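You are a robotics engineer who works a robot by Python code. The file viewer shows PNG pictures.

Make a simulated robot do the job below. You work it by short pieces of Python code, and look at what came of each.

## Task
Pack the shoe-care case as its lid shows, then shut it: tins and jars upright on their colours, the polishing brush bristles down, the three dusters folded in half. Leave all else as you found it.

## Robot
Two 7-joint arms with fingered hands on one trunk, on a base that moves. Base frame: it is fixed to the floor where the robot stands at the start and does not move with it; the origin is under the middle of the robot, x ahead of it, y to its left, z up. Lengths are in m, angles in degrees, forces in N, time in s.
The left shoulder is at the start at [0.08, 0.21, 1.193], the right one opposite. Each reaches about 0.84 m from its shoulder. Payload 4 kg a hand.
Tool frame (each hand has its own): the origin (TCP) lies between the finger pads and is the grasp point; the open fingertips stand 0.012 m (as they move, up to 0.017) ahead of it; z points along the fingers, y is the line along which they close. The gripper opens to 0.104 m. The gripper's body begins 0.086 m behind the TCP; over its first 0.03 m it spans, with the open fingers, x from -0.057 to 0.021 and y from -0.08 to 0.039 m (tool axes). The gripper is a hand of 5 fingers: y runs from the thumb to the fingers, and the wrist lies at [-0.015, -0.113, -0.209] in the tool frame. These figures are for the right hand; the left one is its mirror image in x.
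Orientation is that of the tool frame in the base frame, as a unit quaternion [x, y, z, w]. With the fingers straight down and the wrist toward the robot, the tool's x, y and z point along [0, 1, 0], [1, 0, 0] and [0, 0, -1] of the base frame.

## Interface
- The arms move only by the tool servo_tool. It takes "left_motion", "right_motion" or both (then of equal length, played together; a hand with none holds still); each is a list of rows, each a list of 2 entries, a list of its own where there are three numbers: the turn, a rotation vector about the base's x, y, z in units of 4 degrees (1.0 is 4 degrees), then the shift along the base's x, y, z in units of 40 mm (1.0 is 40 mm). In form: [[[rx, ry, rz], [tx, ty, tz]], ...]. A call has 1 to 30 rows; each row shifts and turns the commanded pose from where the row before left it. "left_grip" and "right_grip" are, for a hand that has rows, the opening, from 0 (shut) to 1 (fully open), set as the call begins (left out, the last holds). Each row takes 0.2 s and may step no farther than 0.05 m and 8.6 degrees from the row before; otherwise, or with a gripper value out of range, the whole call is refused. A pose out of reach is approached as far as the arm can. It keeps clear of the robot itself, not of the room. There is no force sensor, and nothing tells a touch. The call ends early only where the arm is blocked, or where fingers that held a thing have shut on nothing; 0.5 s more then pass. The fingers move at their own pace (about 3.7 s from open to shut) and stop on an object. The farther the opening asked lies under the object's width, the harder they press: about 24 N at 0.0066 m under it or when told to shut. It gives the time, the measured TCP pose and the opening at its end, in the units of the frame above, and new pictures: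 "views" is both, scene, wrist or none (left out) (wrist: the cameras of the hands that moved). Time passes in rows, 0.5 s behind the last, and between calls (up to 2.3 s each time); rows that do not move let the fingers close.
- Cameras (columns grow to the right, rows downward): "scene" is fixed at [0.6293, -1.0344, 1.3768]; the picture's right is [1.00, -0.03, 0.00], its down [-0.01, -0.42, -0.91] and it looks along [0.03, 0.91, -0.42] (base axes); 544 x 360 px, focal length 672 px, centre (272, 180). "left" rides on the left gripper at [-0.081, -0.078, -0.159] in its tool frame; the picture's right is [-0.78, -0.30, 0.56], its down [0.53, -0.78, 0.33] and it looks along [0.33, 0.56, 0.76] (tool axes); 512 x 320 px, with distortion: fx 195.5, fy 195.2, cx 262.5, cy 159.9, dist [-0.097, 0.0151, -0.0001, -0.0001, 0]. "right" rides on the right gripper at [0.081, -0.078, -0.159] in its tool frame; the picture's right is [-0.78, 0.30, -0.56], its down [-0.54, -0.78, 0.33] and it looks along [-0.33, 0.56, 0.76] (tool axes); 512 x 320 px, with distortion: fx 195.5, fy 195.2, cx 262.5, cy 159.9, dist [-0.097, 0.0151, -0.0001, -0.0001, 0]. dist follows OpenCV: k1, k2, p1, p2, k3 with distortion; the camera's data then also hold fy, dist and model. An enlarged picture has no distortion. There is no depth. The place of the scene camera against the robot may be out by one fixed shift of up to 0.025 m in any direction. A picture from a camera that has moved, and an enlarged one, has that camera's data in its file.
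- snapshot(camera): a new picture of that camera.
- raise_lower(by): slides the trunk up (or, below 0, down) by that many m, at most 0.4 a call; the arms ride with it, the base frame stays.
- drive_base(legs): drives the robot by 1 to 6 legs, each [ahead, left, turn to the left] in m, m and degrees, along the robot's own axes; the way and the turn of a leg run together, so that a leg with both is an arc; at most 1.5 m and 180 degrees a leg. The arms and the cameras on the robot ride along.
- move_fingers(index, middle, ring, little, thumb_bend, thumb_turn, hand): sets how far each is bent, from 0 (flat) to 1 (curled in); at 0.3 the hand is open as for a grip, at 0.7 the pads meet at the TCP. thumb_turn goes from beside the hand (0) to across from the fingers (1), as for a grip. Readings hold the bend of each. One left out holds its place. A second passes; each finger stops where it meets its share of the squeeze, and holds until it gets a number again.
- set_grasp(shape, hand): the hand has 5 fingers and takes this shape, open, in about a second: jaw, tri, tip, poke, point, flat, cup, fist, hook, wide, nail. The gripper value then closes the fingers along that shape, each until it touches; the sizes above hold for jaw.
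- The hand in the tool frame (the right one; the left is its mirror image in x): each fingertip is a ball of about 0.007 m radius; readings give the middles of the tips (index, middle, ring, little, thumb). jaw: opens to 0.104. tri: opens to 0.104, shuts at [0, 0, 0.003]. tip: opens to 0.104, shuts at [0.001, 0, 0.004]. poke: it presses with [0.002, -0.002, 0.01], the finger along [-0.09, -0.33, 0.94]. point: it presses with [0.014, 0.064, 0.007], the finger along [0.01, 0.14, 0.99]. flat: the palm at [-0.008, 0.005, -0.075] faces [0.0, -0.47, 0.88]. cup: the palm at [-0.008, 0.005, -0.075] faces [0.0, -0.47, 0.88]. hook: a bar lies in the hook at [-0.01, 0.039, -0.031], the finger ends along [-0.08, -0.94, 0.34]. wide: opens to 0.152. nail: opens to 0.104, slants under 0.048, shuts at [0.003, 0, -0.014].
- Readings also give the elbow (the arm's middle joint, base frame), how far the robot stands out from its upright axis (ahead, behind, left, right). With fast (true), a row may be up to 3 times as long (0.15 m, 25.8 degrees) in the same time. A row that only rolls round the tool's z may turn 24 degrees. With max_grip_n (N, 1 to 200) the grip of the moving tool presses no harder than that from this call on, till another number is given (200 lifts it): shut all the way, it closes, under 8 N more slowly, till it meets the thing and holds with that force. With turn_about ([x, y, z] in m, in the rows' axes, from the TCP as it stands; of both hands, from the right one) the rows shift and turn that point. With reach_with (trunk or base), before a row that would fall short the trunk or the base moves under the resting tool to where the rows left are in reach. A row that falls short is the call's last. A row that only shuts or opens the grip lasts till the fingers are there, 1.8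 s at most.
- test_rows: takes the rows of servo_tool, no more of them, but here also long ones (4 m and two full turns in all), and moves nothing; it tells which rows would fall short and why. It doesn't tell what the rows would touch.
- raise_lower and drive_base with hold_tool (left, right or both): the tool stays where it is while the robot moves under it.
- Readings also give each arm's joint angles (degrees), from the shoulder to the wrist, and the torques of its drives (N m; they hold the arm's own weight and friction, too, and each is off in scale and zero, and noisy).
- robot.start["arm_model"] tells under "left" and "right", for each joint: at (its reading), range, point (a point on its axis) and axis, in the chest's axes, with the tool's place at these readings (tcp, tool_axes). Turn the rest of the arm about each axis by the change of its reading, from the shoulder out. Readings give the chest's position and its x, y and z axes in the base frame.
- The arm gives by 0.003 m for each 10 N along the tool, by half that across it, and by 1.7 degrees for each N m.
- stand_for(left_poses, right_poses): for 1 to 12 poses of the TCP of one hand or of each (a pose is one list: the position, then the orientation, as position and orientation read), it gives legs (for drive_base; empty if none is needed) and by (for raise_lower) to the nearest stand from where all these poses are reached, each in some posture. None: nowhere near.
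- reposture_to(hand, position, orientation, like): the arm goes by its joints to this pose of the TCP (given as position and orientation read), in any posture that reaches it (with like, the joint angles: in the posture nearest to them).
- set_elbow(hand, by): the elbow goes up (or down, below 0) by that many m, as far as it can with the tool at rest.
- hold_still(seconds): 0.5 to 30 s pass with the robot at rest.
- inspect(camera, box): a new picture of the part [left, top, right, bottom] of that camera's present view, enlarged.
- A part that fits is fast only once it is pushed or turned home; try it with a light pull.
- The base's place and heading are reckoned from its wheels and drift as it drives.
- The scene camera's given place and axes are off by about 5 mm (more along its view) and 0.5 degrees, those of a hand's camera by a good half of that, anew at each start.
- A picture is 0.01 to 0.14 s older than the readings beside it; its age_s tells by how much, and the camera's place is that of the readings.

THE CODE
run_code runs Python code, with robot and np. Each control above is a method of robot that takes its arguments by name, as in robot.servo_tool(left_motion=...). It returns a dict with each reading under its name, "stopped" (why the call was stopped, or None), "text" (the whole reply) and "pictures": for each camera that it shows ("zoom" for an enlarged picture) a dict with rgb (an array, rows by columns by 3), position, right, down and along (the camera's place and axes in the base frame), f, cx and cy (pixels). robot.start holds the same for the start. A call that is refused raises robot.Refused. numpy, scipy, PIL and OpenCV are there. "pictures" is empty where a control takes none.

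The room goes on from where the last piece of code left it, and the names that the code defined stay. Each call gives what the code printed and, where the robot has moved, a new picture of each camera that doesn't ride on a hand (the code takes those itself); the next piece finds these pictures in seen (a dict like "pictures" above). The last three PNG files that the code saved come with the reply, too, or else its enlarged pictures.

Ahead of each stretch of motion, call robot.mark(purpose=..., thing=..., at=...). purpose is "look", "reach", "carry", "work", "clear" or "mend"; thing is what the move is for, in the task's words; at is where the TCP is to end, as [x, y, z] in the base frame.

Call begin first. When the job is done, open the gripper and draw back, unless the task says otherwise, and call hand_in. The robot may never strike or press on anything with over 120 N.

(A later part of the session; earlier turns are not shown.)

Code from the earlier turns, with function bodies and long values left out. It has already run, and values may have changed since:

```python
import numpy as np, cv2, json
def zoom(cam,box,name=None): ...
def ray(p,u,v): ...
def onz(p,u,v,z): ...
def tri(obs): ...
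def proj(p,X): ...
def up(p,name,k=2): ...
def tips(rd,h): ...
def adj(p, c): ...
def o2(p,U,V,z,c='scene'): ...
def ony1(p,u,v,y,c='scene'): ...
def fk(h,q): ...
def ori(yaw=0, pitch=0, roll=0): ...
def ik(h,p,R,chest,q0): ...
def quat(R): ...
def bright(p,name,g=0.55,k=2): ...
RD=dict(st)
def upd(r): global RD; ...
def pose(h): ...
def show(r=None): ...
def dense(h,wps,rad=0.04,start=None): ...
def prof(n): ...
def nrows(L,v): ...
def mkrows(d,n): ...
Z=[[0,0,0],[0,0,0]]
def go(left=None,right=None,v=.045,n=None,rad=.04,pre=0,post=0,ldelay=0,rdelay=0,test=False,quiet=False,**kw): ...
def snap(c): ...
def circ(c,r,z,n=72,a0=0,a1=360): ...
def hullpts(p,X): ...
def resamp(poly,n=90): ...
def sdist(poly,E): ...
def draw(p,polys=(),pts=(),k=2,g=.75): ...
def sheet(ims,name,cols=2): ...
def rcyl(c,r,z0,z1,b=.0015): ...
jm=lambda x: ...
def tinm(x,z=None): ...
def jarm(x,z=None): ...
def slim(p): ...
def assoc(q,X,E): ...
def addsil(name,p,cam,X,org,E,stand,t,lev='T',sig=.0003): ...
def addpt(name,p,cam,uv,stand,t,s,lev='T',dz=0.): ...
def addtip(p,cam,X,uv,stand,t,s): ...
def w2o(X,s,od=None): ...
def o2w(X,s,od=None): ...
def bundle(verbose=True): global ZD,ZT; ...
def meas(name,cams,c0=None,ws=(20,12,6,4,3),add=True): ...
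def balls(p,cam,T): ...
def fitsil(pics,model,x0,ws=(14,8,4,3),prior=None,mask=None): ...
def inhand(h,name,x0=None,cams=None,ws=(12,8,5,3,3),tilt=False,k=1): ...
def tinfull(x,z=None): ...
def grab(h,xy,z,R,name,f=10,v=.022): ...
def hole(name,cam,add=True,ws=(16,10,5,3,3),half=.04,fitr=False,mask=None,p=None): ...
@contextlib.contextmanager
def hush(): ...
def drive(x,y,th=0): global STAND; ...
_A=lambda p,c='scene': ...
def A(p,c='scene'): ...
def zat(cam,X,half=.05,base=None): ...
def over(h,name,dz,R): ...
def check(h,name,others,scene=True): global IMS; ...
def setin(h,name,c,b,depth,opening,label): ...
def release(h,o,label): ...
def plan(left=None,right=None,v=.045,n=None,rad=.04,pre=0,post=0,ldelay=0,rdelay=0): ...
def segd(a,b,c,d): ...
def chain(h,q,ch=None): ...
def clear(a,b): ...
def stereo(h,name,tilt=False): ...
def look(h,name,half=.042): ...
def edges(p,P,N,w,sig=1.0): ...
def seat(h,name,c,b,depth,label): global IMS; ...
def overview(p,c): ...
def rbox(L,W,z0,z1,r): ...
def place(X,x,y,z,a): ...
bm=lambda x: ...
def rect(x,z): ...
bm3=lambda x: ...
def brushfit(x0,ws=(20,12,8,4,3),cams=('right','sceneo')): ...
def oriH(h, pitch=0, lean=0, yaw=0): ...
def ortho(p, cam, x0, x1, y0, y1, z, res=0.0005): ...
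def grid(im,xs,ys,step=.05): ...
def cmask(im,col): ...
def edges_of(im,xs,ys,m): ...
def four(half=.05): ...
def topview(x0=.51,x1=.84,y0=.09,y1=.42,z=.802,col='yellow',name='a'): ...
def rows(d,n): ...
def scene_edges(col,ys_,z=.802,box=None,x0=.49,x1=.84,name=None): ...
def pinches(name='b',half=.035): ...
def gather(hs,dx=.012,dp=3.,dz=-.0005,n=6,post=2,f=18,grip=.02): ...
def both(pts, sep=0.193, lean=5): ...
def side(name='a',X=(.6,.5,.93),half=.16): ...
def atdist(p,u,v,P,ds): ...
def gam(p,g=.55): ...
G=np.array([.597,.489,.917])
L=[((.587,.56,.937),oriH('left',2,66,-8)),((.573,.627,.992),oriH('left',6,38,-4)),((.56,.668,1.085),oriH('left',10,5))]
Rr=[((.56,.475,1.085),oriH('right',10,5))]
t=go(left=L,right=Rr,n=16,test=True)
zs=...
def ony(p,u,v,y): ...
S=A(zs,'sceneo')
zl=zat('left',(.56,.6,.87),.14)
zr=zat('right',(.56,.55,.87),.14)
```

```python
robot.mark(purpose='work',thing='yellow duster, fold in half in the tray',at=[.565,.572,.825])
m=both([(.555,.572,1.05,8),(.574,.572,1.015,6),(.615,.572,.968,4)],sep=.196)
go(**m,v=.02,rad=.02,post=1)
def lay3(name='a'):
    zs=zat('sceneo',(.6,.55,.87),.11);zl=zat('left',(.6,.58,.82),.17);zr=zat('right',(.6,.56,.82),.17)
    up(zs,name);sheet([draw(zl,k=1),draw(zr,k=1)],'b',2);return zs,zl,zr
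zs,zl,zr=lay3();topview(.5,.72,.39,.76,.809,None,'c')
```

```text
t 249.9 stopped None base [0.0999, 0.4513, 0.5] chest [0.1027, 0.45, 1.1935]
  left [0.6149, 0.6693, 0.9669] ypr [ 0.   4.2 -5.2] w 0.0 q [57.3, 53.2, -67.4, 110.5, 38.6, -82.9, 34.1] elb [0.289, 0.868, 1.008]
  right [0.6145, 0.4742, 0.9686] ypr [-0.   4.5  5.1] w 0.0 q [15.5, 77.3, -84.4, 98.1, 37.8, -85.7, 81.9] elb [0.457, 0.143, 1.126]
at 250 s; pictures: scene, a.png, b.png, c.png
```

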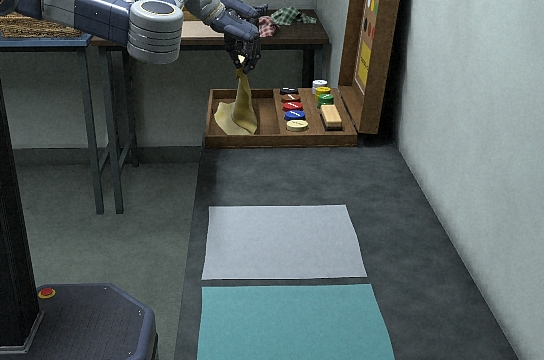

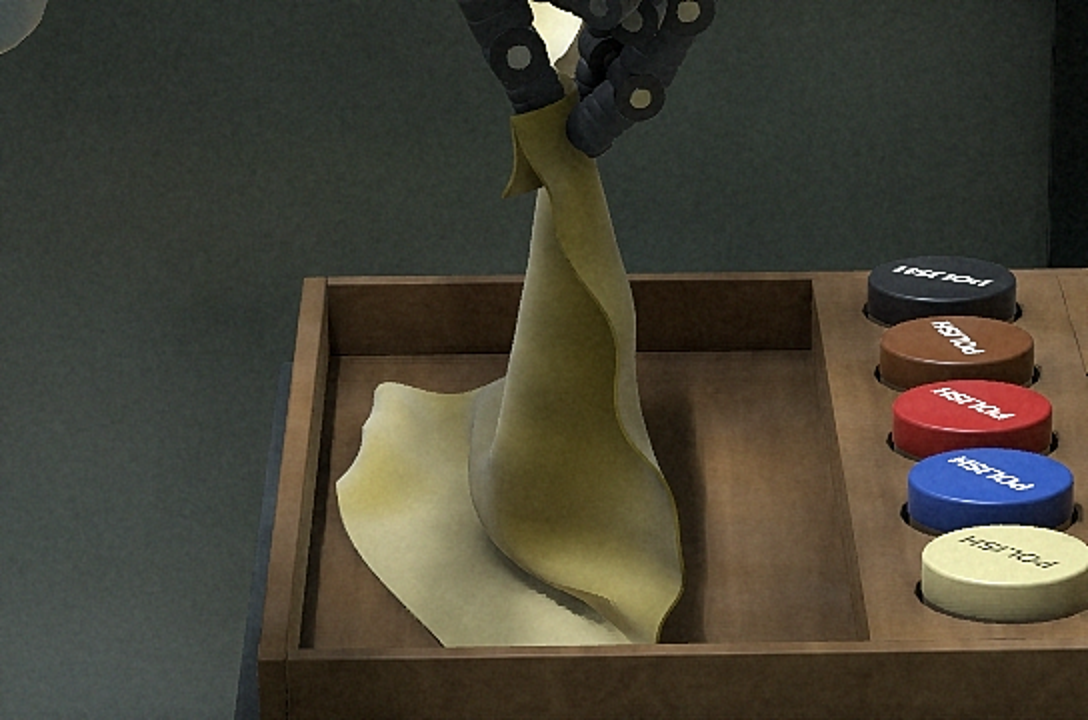

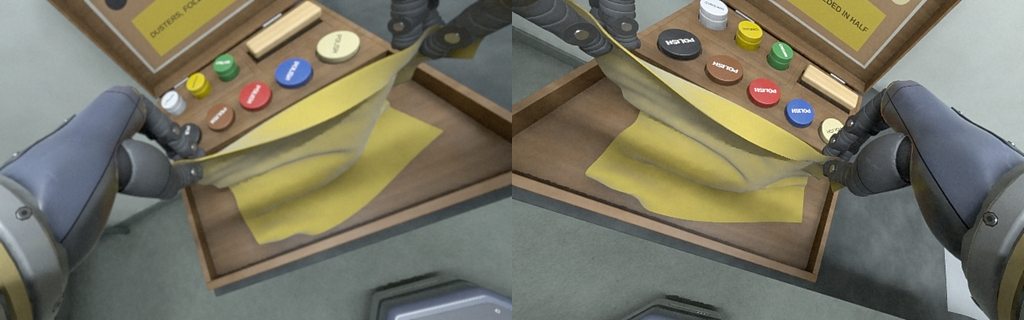

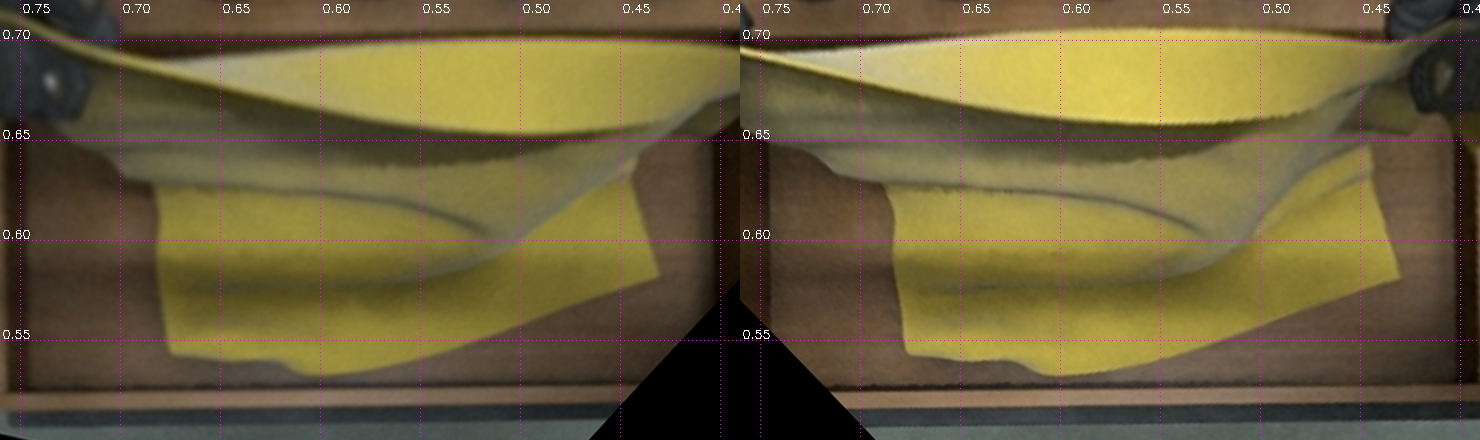

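```python
m=both([(.565,.574,1.035,8),(.53,.574,1.085,12),(.48,.574,1.07,14),(.48,.574,1.02,10),(.56,.574,.985,4),(.665,.574,.93,2)],sep=.196)
t=go(**m,v=.028,rad=.03,test=True)
ch=np.array(RD['chest position']);qs={h:np.array(RD[h+'_joint angles']) for h in('left','right')}
for k in range(6):
    cs={}
    for h in qs:
        qs[h],e=ik(h,np.array(m[h][k][0]),m[h][k][1],ch,qs[h]);cs[h]=chain(h,qs[h])
    print(qs['left'].round(),qs['right'].round(),round(clear(cs['left'],cs['right']),3))
```

```text
19 rows: every row is in reach
left fingertips at the last pose, as now bent (base frame): [[0.666, 0.663, 0.927], [0.665, 0.681, 0.926], [0.659, 0.704, 0.994], [0.658, 0.716, 0.997], [0.654, 0.673, 0.926]]
right fingertips at the last pose, as now bent (base frame): [[0.666, 0.483, 0.927], [0.666, 0.468, 0.925], [0.659, 0.445, 0.992], [0.657, 0.432, 0.996], [0.654, 0.475, 0.925]]
[ 61.  58. -60. 123.  45. -93.  38.] [ 13.  83. -79. 109.  42. -98.  87.] 0.002
[  61.   64.  -51.  131.   53. -100.   43.] [  10.   89.  -73.  115.   45. -108.   91.] 0.002
[  69.   58.  -52.  143.   54. -102.   43.] [   6.   92.  -78.  123.   47. -113.  104.] 0.002
[ 76.  48. -66. 142.  44. -97.  37.] [   8.   87.  -86.  123.   43. -108.  106.] 0.002
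[ 64.  52. -68. 122.  41. -90.  36.] [ 15.  83. -87. 107.  43. -91.  92.] 0.002
[ 51.  54. -68.  96.  38. -75.  31.] [ 13.  79. -90.  84.  43. -73.  78.] 0.002
at 250 s; pictures: scene
```

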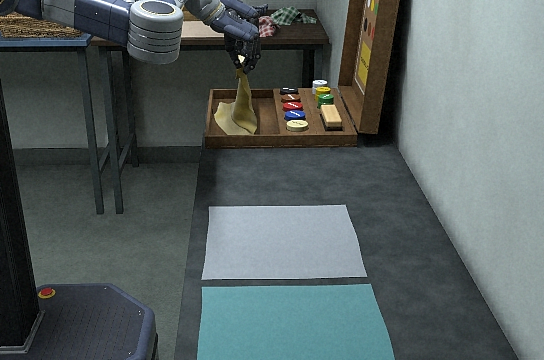

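```python
robot.mark(purpose='mend',thing='yellow duster, straighten its lower edge',at=[.65,.574,.94])
m=both([(.57,.574,1.035,9),(.535,.574,1.085,15),(.485,.574,1.07,17),(.485,.574,1.02,13),(.56,.574,.985,6),(.645,.574,.94,3)],sep=.196)
go(**m,v=.024,rad=.03,post=1)
zs,zl,zr=lay3();topview(.5,.72,.39,.76,.809,None,'c')
```

```text
t 254.5 stopped None base [0.0999, 0.4513, 0.5] chest [0.103, 0.45, 1.1949]
  left [0.6449, 0.6713, 0.9401] ypr [ 0.   2.7 -4.9] w 0.0 q [53.9, 52.7, -68.0, 102.0, 37.4, -78.0, 31.8] elb [0.3, 0.86, 1.007]
  right [0.6451, 0.4756, 0.94] ypr [-0.1  2.8  5.1] w 0.0 q [14.4, 85.9, -96.7, 89.7, 46.3, -72.0, 86.6] elb [0.466, 0.147, 1.176]
at 255 s; pictures: scene, a.png, b.png, c.png
```

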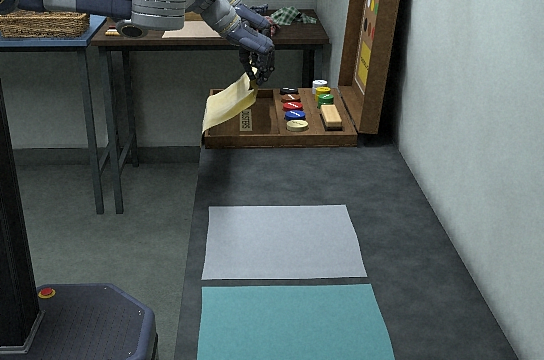

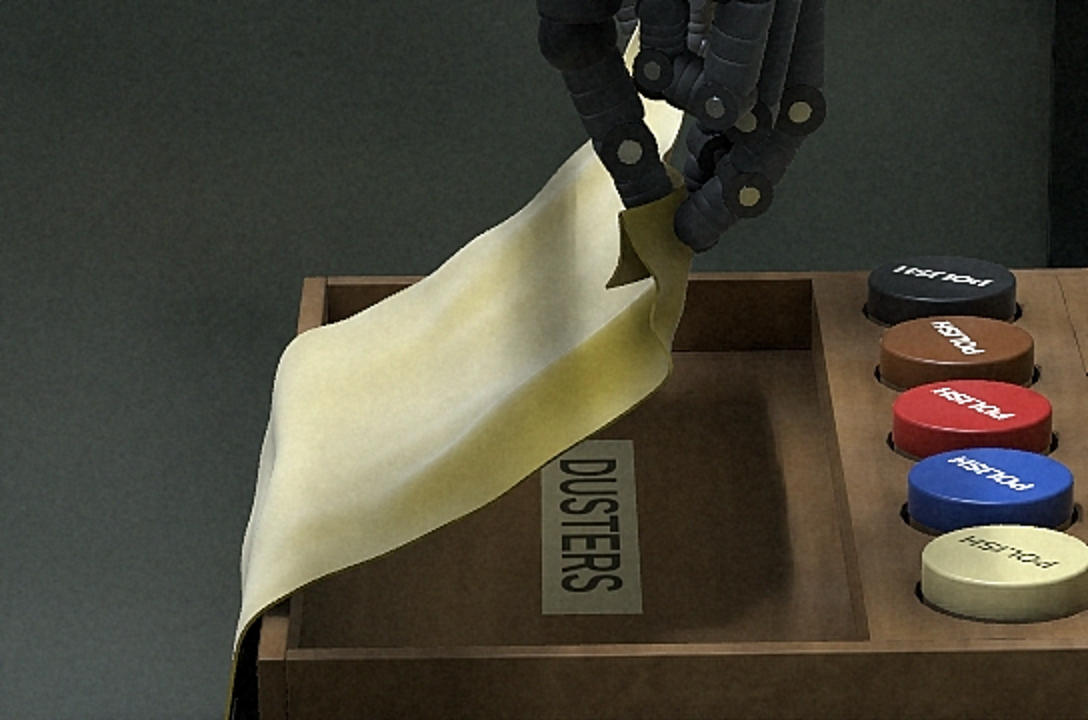

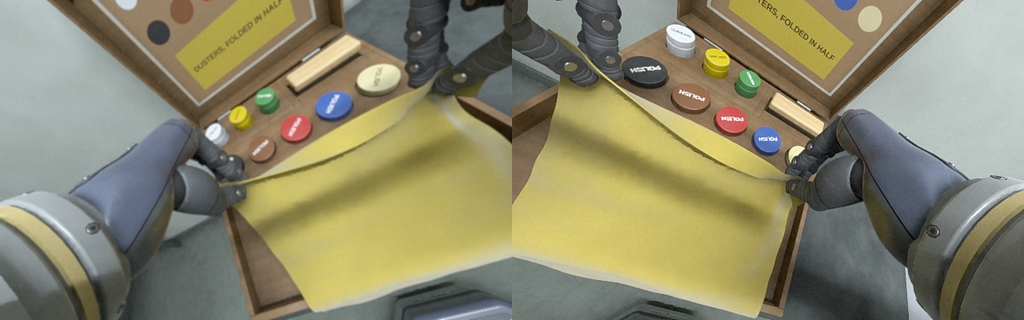

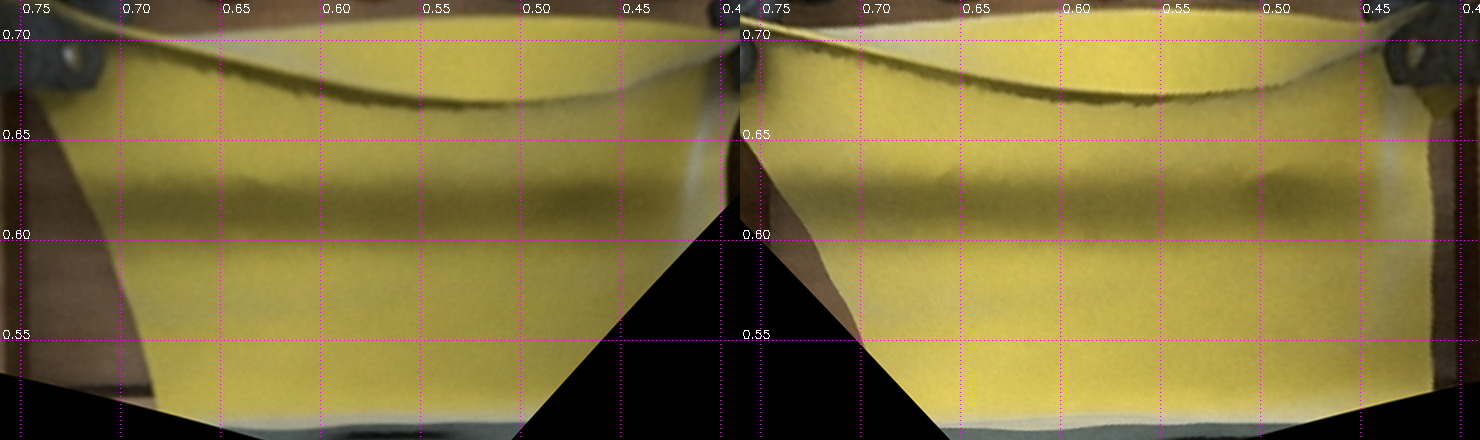

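```python
robot.mark(purpose='work',thing='yellow duster, fold in half in the tray',at=[.7,.59,.925])
m=both([(.70,.588,.925,0)],sep=.196)
go(**m,n=6,post=1)
zs,zl,zr=lay3();topview(.5,.72,.39,.76,.809,None,'c')
```

```text
t 256.4 stopped None base [0.0999, 0.4513, 0.5] chest [0.1034, 0.4502, 1.1945]
  left [0.7002, 0.6864, 0.9248] ypr [-0.1  0.4 -5.1] w 0.0 q [46.5, 57.1, -64.3, 85.9, 41.4, -72.8, 26.5] elb [0.335, 0.8519, 1.024]
  right [0.7, 0.491, 0.9247] ypr [ 0.3 -0.2  5.1] w 0.0 q [8.2, 84.7, -95.5, 72.1, 52.3, -65.3, 75.9] elb [0.474, 0.178, 1.1691]
at 257 s; pictures: scene, a.png, b.png, c.png
```

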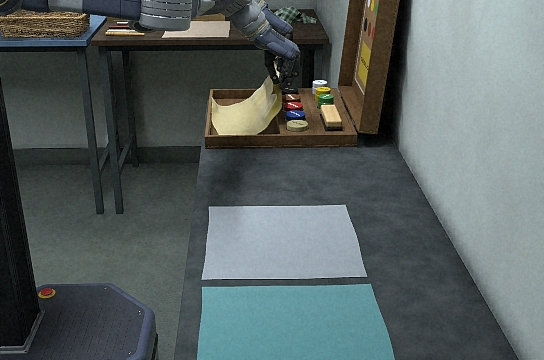

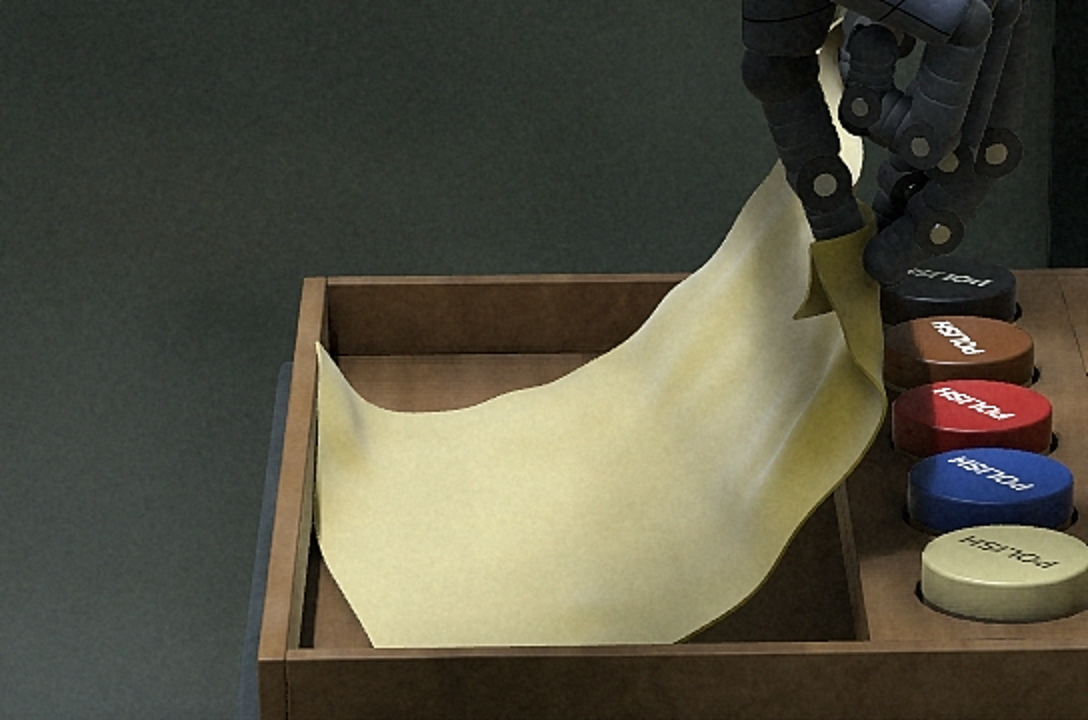

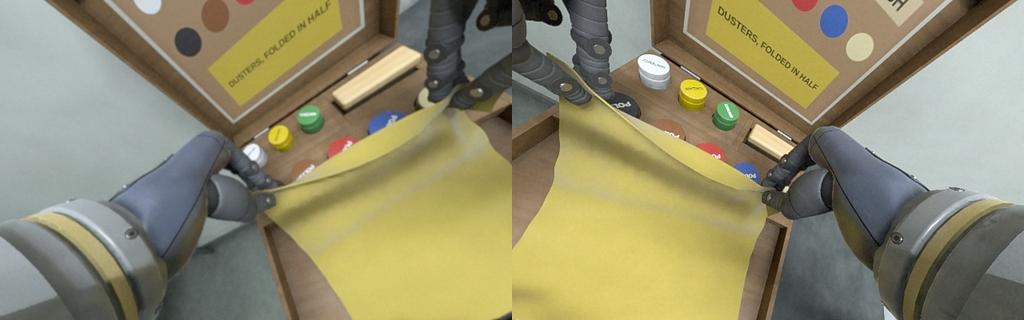

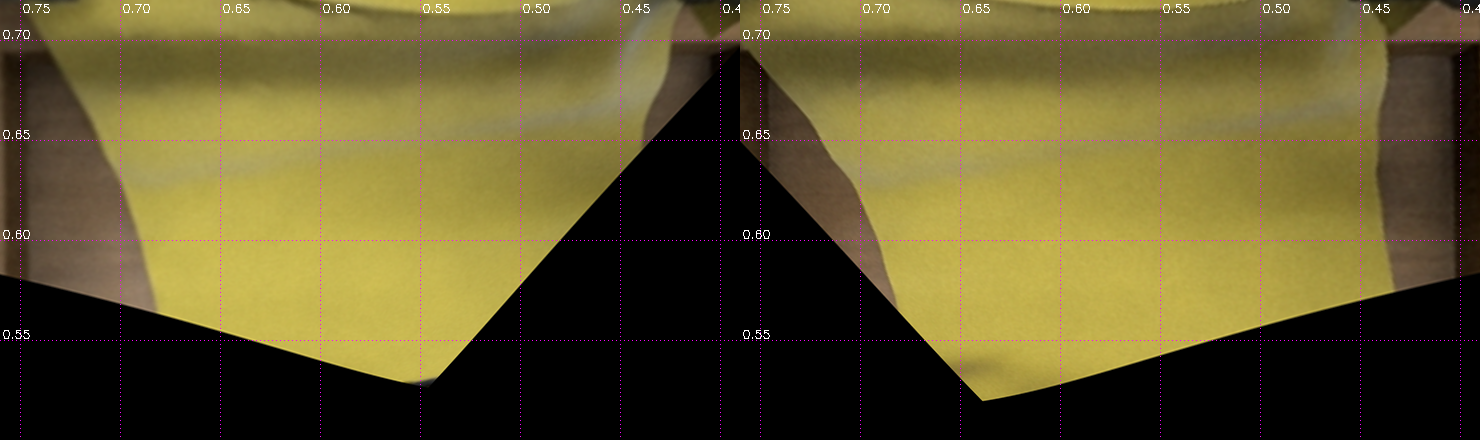

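```python
S=A(zs,'sceneo');print([onz(S,u/2,v/2,.809).round(3) for u,v in((372,645),(345,595),(320,545))],ony(S,317/2,342/2,.68))
go(left=[((.732,.676,.932),oriH('left',0,5))],right=[((.70,.482,.922),oriH('right',0,5))],n=4,post=0)
zs,zl,zr=lay3();topview(.5,.72,.39,.76,.809,None,'c')
```

```text
[array([0.548, 0.467, 0.809]), array([0.539, 0.509, 0.809]), array([0.529, 0.554, 0.809])] [0.5232 0.68   0.834 ]
t 258.0 stopped None base [0.0999, 0.4513, 0.5] chest [0.1034, 0.45, 1.1949]
  left [0.7312, 0.6756, 0.9319] ypr [ 0.2 -0.4 -4.8] w 0.0 q [40.1, 61.6, -62.9, 77.6, 43.1, -71.6, 26.8] elb [0.365, 0.841, 1.044]
  right [0.6999, 0.482, 0.9229] ypr [0.1 0.2 4.8] w 0.0 q [9.7, 84.4, -95.9, 73.5, 51.3, -65.2, 76.2] elb [0.472, 0.171, 1.168]
at 259 s; pictures: scene, a.png, b.png, c.png
```

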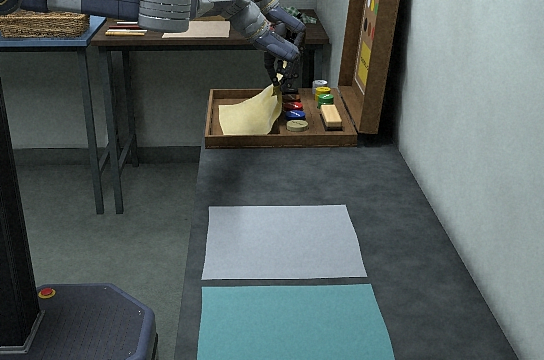

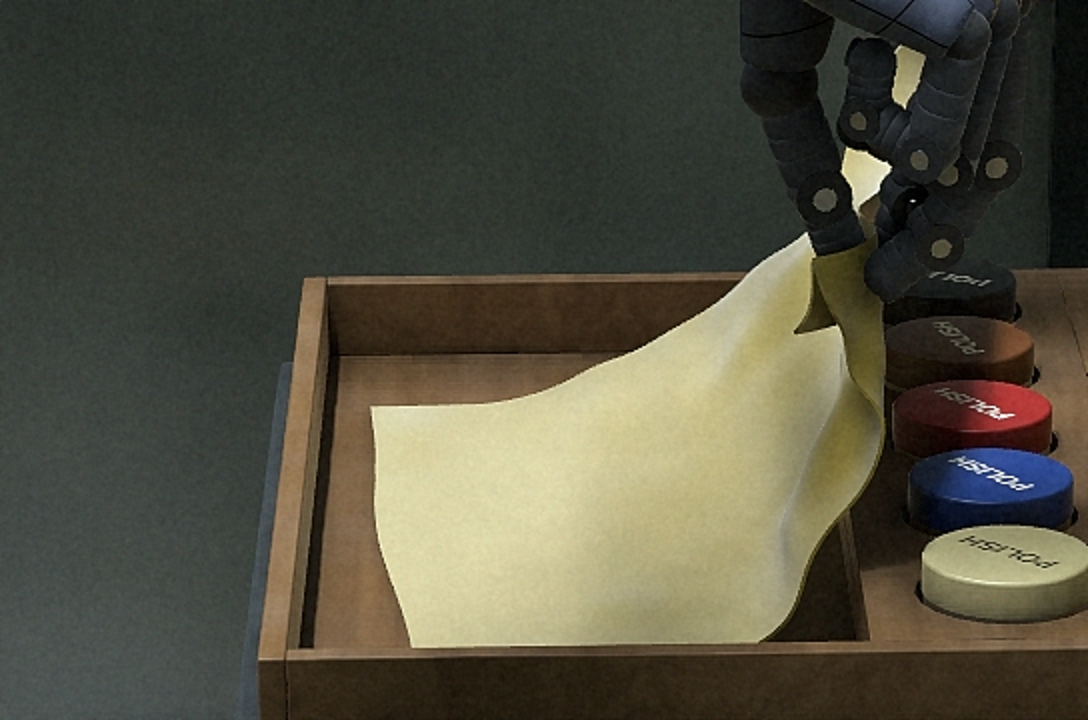

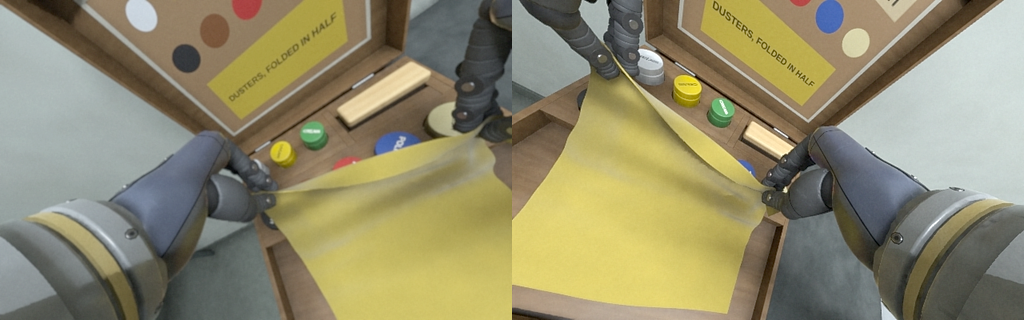

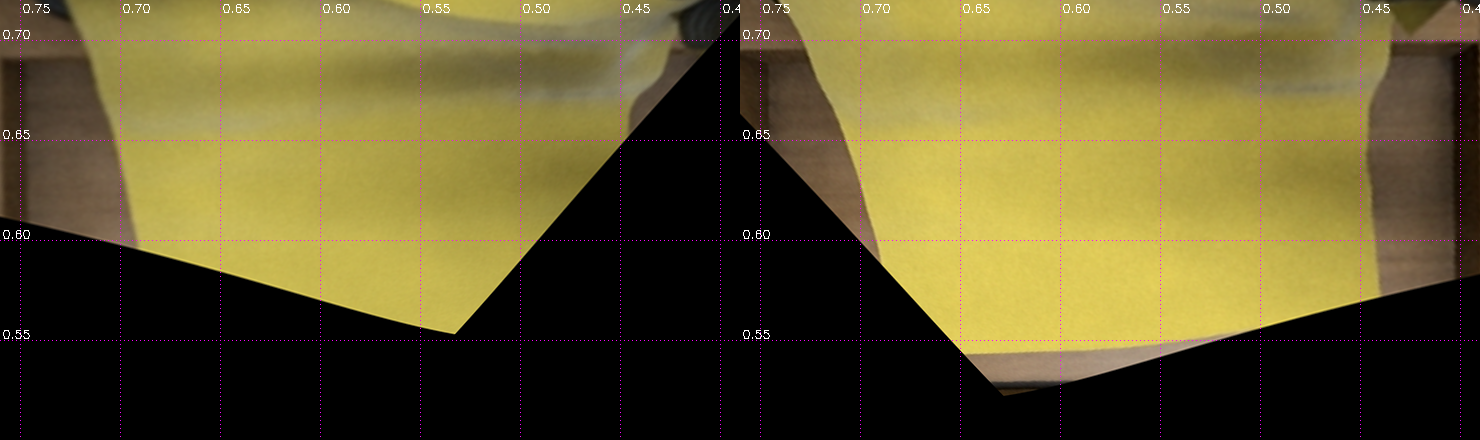

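```python
robot.mark(purpose='work',thing='yellow duster, fold in half in the tray',at=[.566,.665,.828])
def wl(h,pts,lean=5):return [((x,y,z),oriH(h,pt,lean)) for x,y,z,pt in pts]
L=wl('left',[(.672,.67,.908,5),(.62,.667,.892,12),(.58,.665,.858,18),(.57,.665,.84,20)])
Rr=wl('right',[(.68,.474,.894,5),(.642,.471,.88,12),(.61,.469,.853,18),(.603,.469,.84,20)])
go(left=L,right=Rr,n=11,rad=.025,post=1)
zs,zl,zr=lay3();topview(.5,.72,.39,.76,.811,None,'c')
```

```text
t 261.8 stopped None base [0.0999, 0.4513, 0.5] chest [0.1019, 0.4498, 1.1955]
  left [0.5706, 0.664, 0.8406] ypr [-0.2 20.1 -5.1] w 0.0 q [105.2, 31.0, -119.1, 114.0, 6.7, -42.3, 29.7] elb [0.118, 0.812, 0.943]
  right [0.6019, 0.4693, 0.8392] ypr [-0.1 19.8  5.2] w 0.0 q [14.6, 68.7, -115.2, 96.5, 4.6, -76.4, 112.0] elb [0.45, 0.152, 1.094]
at 262 s; pictures: scene, a.png, b.png, c.png
```

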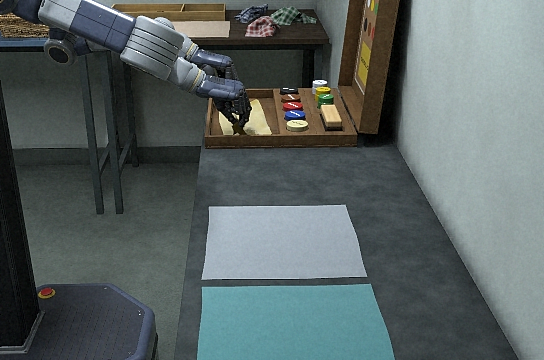

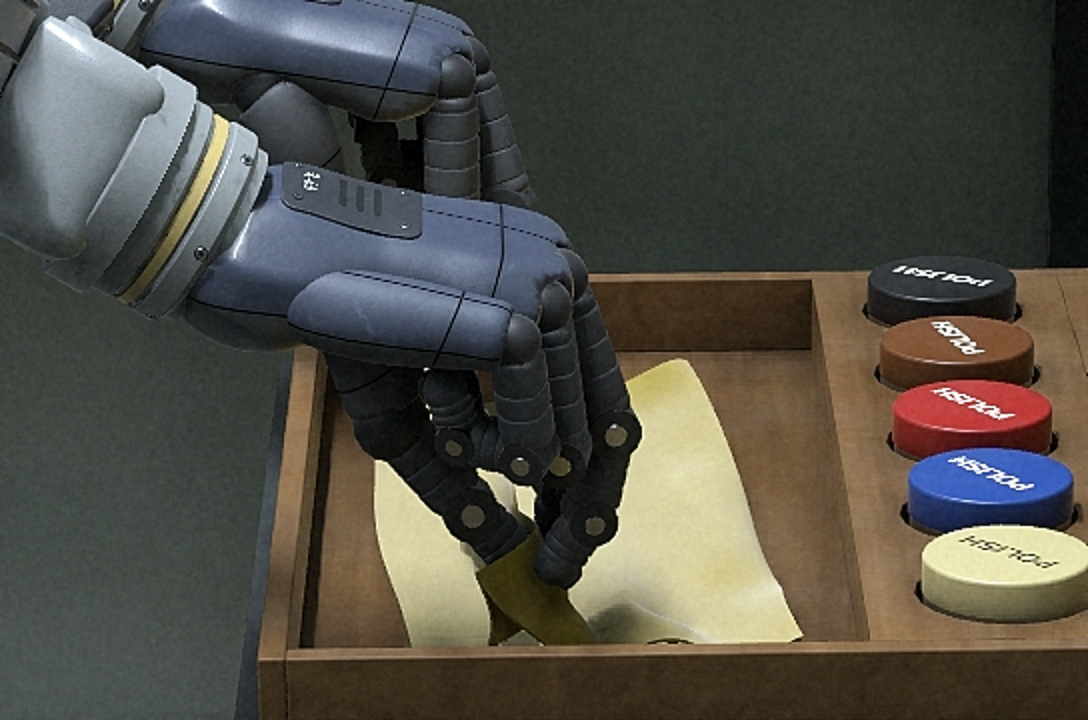

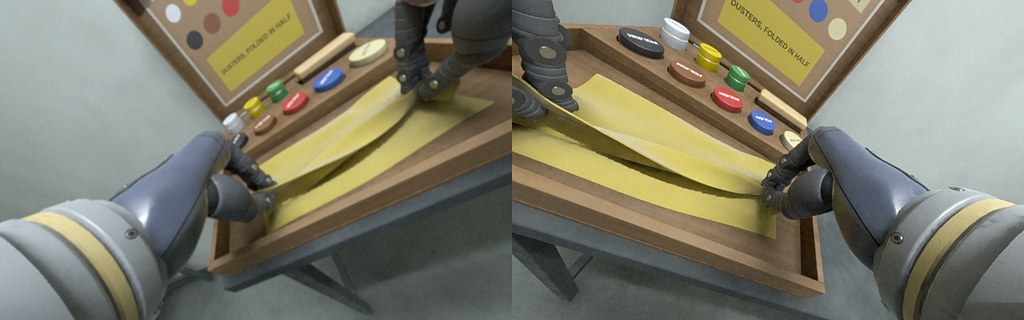

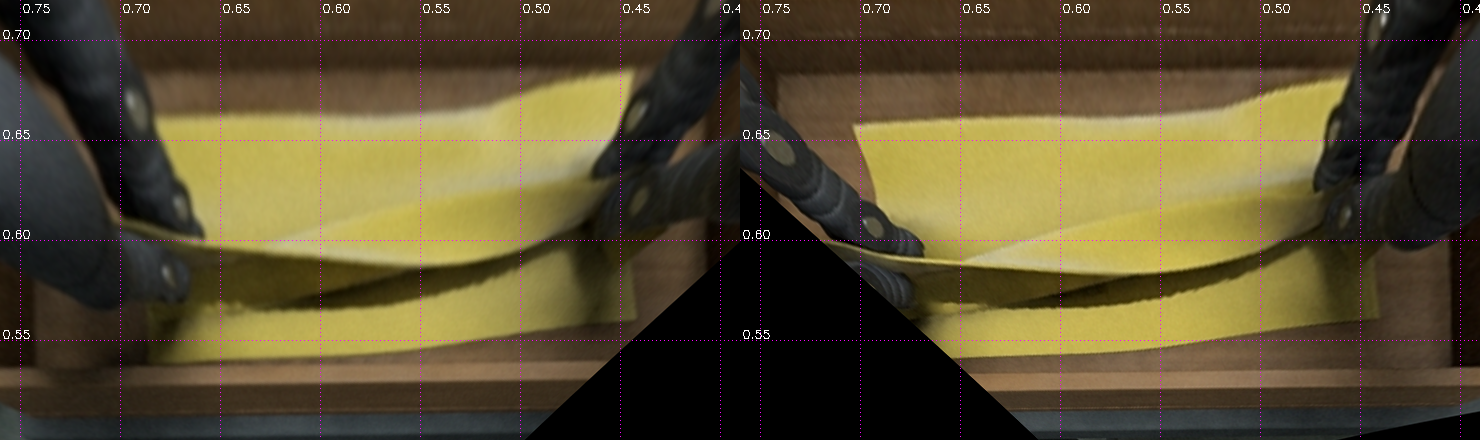

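```python
za=zat('right',(.595,.675,.82),.06);zb=zat('left',(.615,.455,.82),.06);zc=zat('sceneo',(.62,.47,.82),.06)
up(gam(za,.7),'a');up(gam(zb,.7),'b');up(gam(zc,.7),'c')
S=A(zs,'sceneo');print(ony(S,688/2,360/2,.695),ony(S,803/2,637/2,.445),tips(RD,'left')[[0,1,4]],tips(RD,'right')[[0,1,4]])
```

```text
[0.6451 0.695  0.8216] [0.6748 0.445  0.8183] [[0.5725 0.6533 0.8383]
 [0.5726 0.6714 0.8361]
 [0.5626 0.6638 0.8333]] [[0.6039 0.4775 0.8363]
 [0.6032 0.4616 0.8346]
 [0.5925 0.47   0.8323]]
at 262 s; pictures: a.png, b.png, c.png
```

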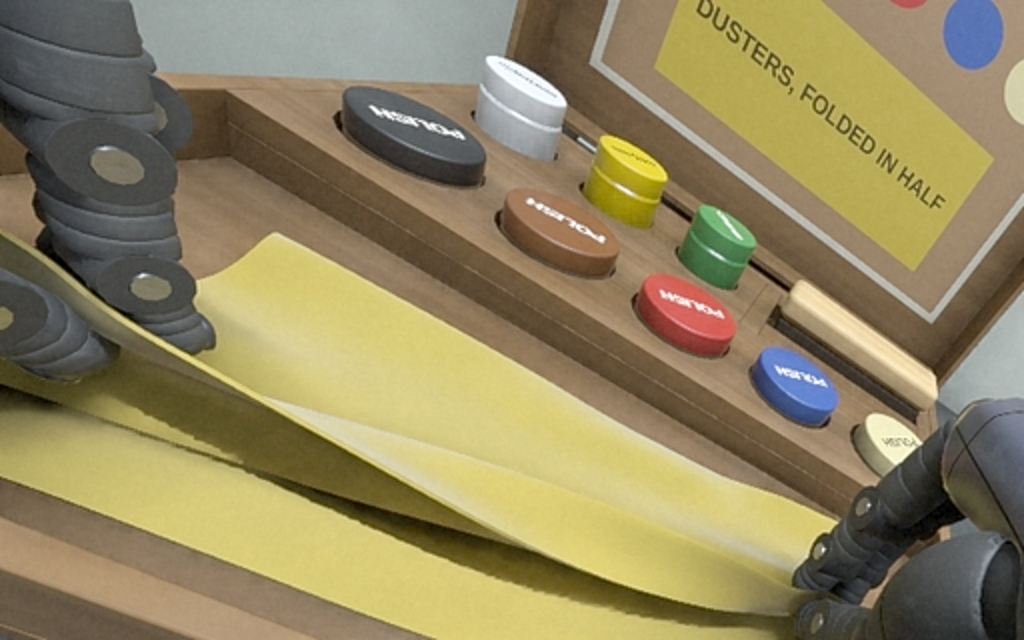

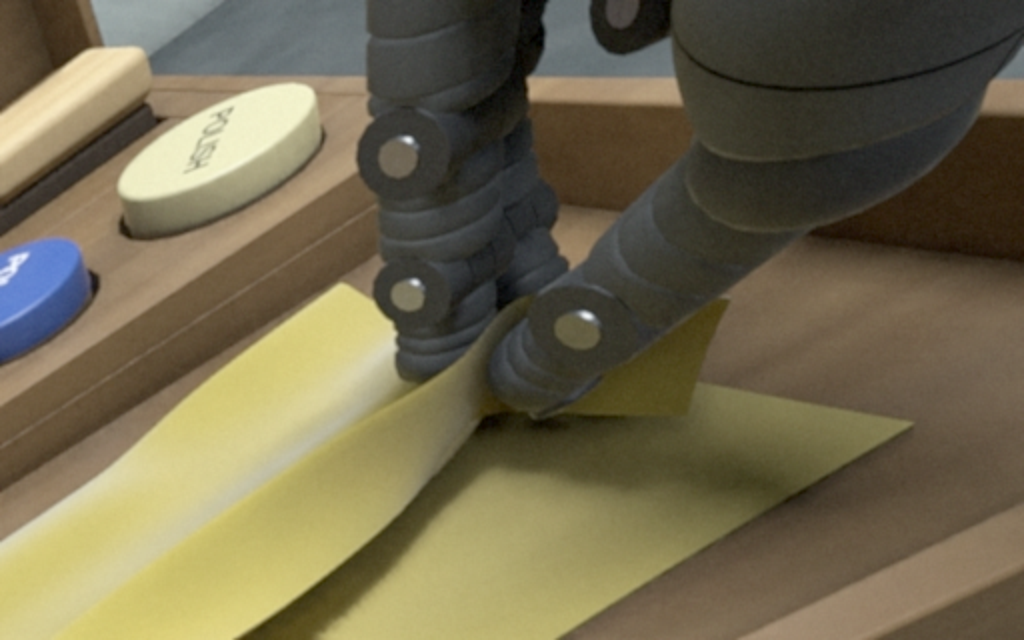

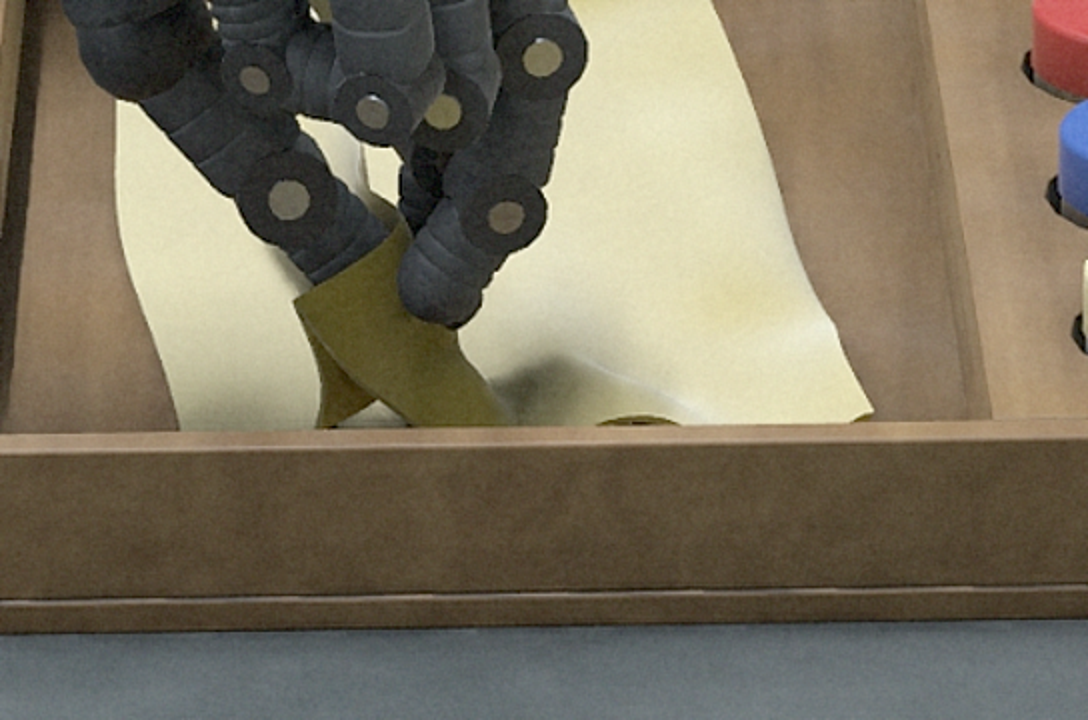

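```python
robot.mark(purpose='mend',thing='yellow duster, bring the fold to its middle',at=[.577,.665,.832])
L=wl('left',[(.605,.667,.888,14),(.665,.669,.915,6),(.718,.67,.905,3),(.708,.67,.882,5)])
Rr=wl('right',[(.63,.47,.878,14),(.68,.472,.903,6),(.72,.473,.9,3),(.712,.473,.874,5)])
go(left=L,right=Rr,n=10,rad=.02)
zs,zl,zr=lay3()
```

```text
t 264.2 stopped None base [0.0999, 0.4513, 0.5] chest [0.1031, 0.4502, 1.1949]
  left [0.7074, 0.6708, 0.8822] ypr [ 0.2  4.9 -5.1] w 0.0 q [47.9, 51.9, -70.8, 85.6, 34.1, -62.4, 30.1] elb [0.319, 0.845, 1.005]
  right [0.7129, 0.4738, 0.8742] ypr [0.3 5.  5.1] w 0.0 q [10.4, 78.7, -100.7, 71.9, 40.4, -58.3, 81.9] elb [0.467, 0.168, 1.14]
at 264 s; pictures: scene, a.png, b.png
```

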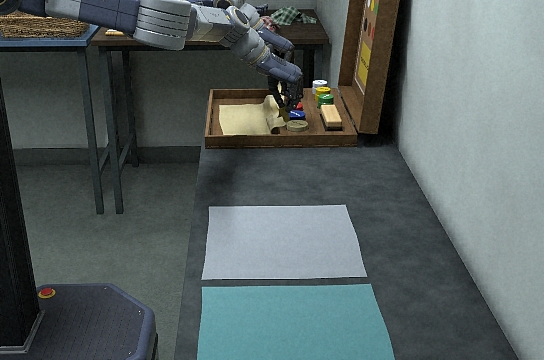

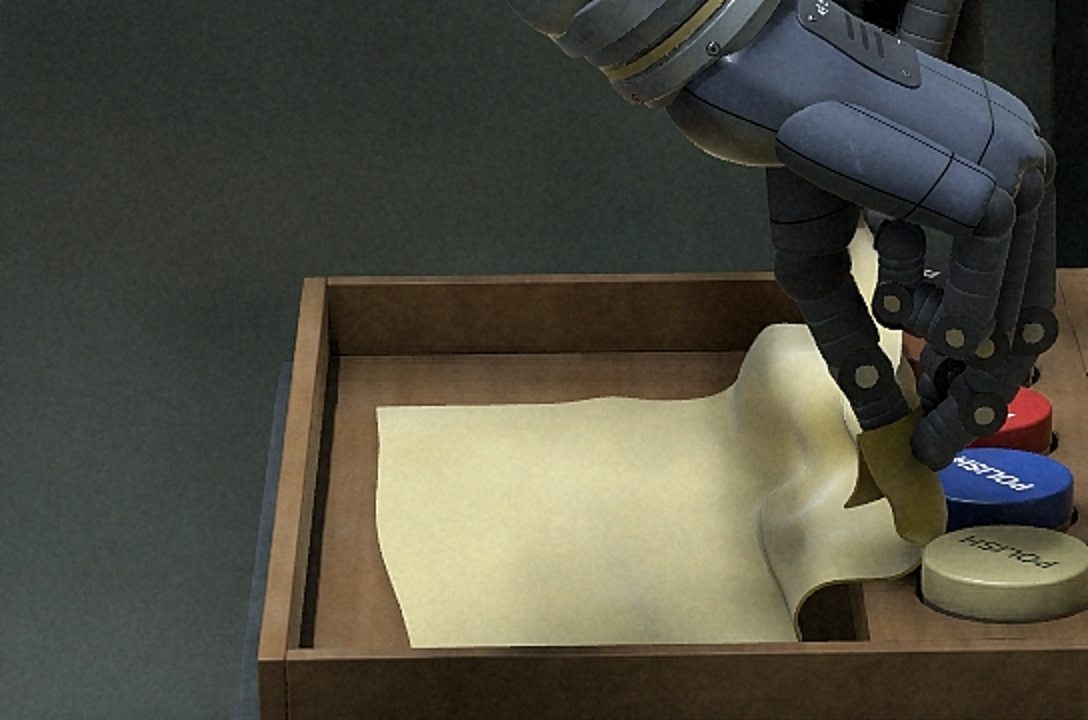

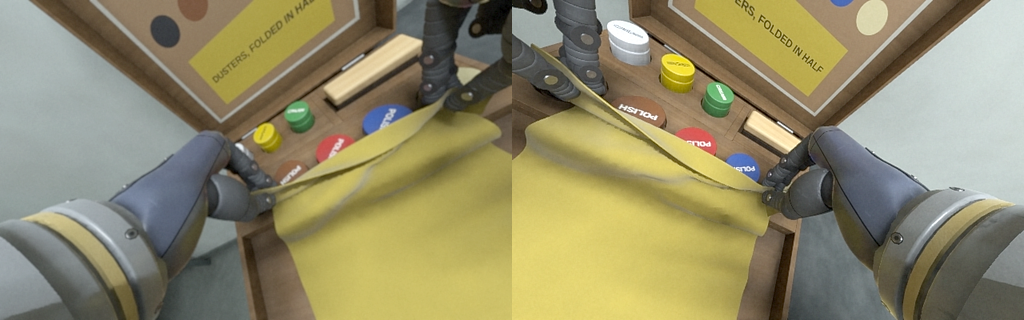

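```python
r=robot.snapshot(camera='scene'); print(r['text'][:600]); show()
zs,zl,zr=lay3()
S=A(zs,'sceneo');print(ony(S,735/2,388/2,.69),ony(S,797/2,635/2,.445),onz(S,377/2,407/2,.809),onz(S,411/2,645/2,.809))
```

```text
taken
t 264.2 stopped None base [0.0999, 0.4513, 0.5] chest [0.1031, 0.4502, 1.1949]
  left [0.7074, 0.6708, 0.8822] ypr [ 0.2  4.9 -5.1] w 0.0 q [47.9, 51.9, -70.8, 85.6, 34.1, -62.4, 30.1] elb [0.319, 0.845, 1.005]
  right [0.7129, 0.4738, 0.8742] ypr [0.3 5.  5.1] w 0.0 q [10.4, 78.7, -100.7, 71.9, 40.4, -58.3, 81.9] elb [0.467, 0.168, 1.14]
[0.6606 0.69   0.8134] [0.6731 0.445  0.8189] [0.5417 0.6873 0.809 ] [0.5599 0.4666 0.809 ]
at 264 s; pictures: a.png, b.png
```

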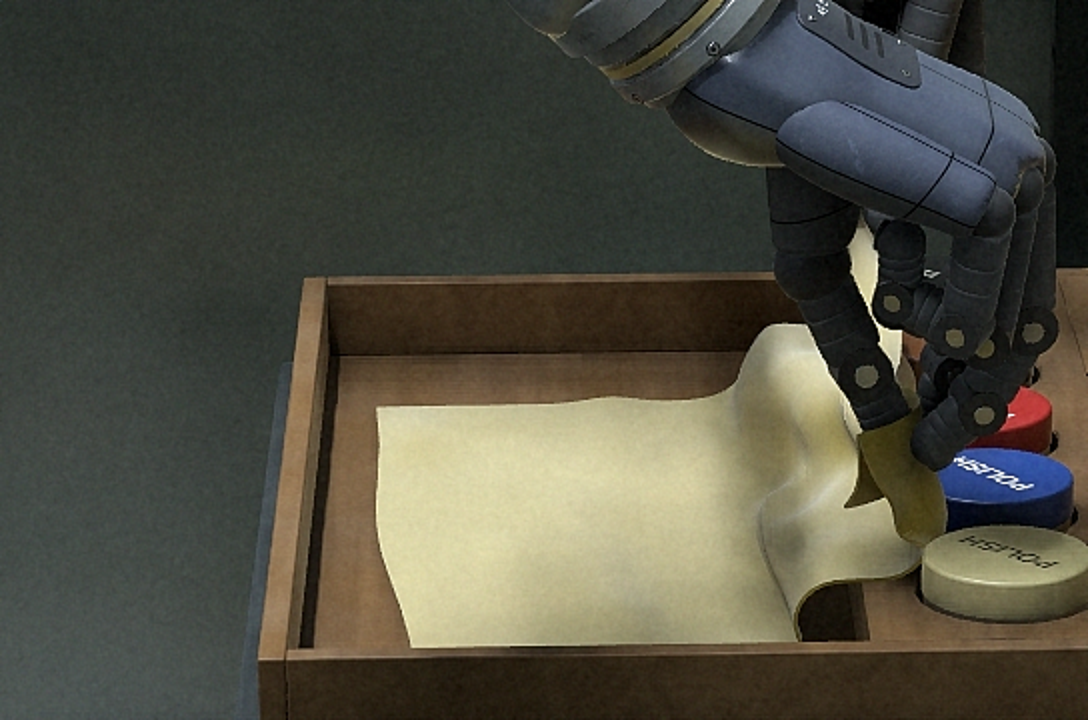

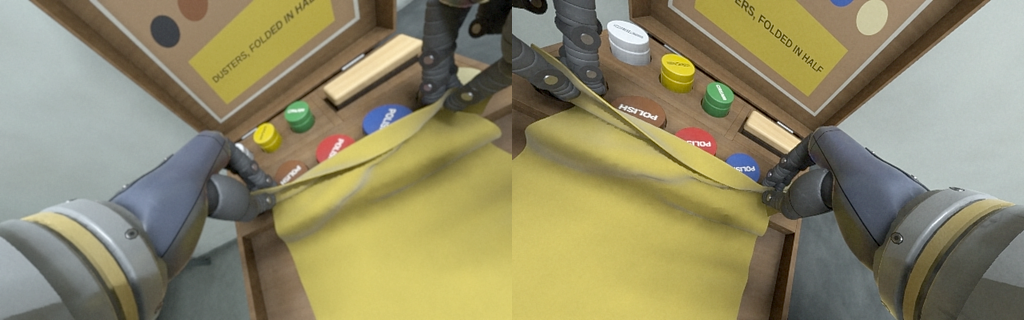

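```python
robot.mark(purpose='work',thing='yellow duster, fold in half in the tray',at=[.58,.667,.83])
L=wl('left',[(.70,.67,.903,8),(.655,.669,.897,14),(.618,.668,.872,20),(.598,.668,.846,24)])
Rr=wl('right',[(.705,.472,.89,8),(.668,.471,.883,14),(.638,.471,.863,20),(.622,.471,.843,24)])
go(left=L,right=Rr,n=9,rad=.02)
zs,zl,zr=lay3();topview(.5,.72,.39,.76,.812,None,'c')
```

```text
t 266.6 stopped None base [0.0999, 0.4513, 0.5] chest [0.1019, 0.45, 1.195]
  left [0.5986, 0.6668, 0.846] ypr [-0.3 24.2 -5.1] w 0.0 q [100.6, 29.1, -113.7, 110.0, 5.9, -37.7, 28.8] elb [0.132, 0.806, 0.937]
  right [0.6215, 0.4704, 0.843] ypr [-0.4 24.3  5.2] w 0.0 q [13.5, 68.7, -116.2, 93.6, 0.3, -76.1, 114.0] elb [0.451, 0.157, 1.094]
at 267 s; pictures: scene, a.png, b.png, c.png
```

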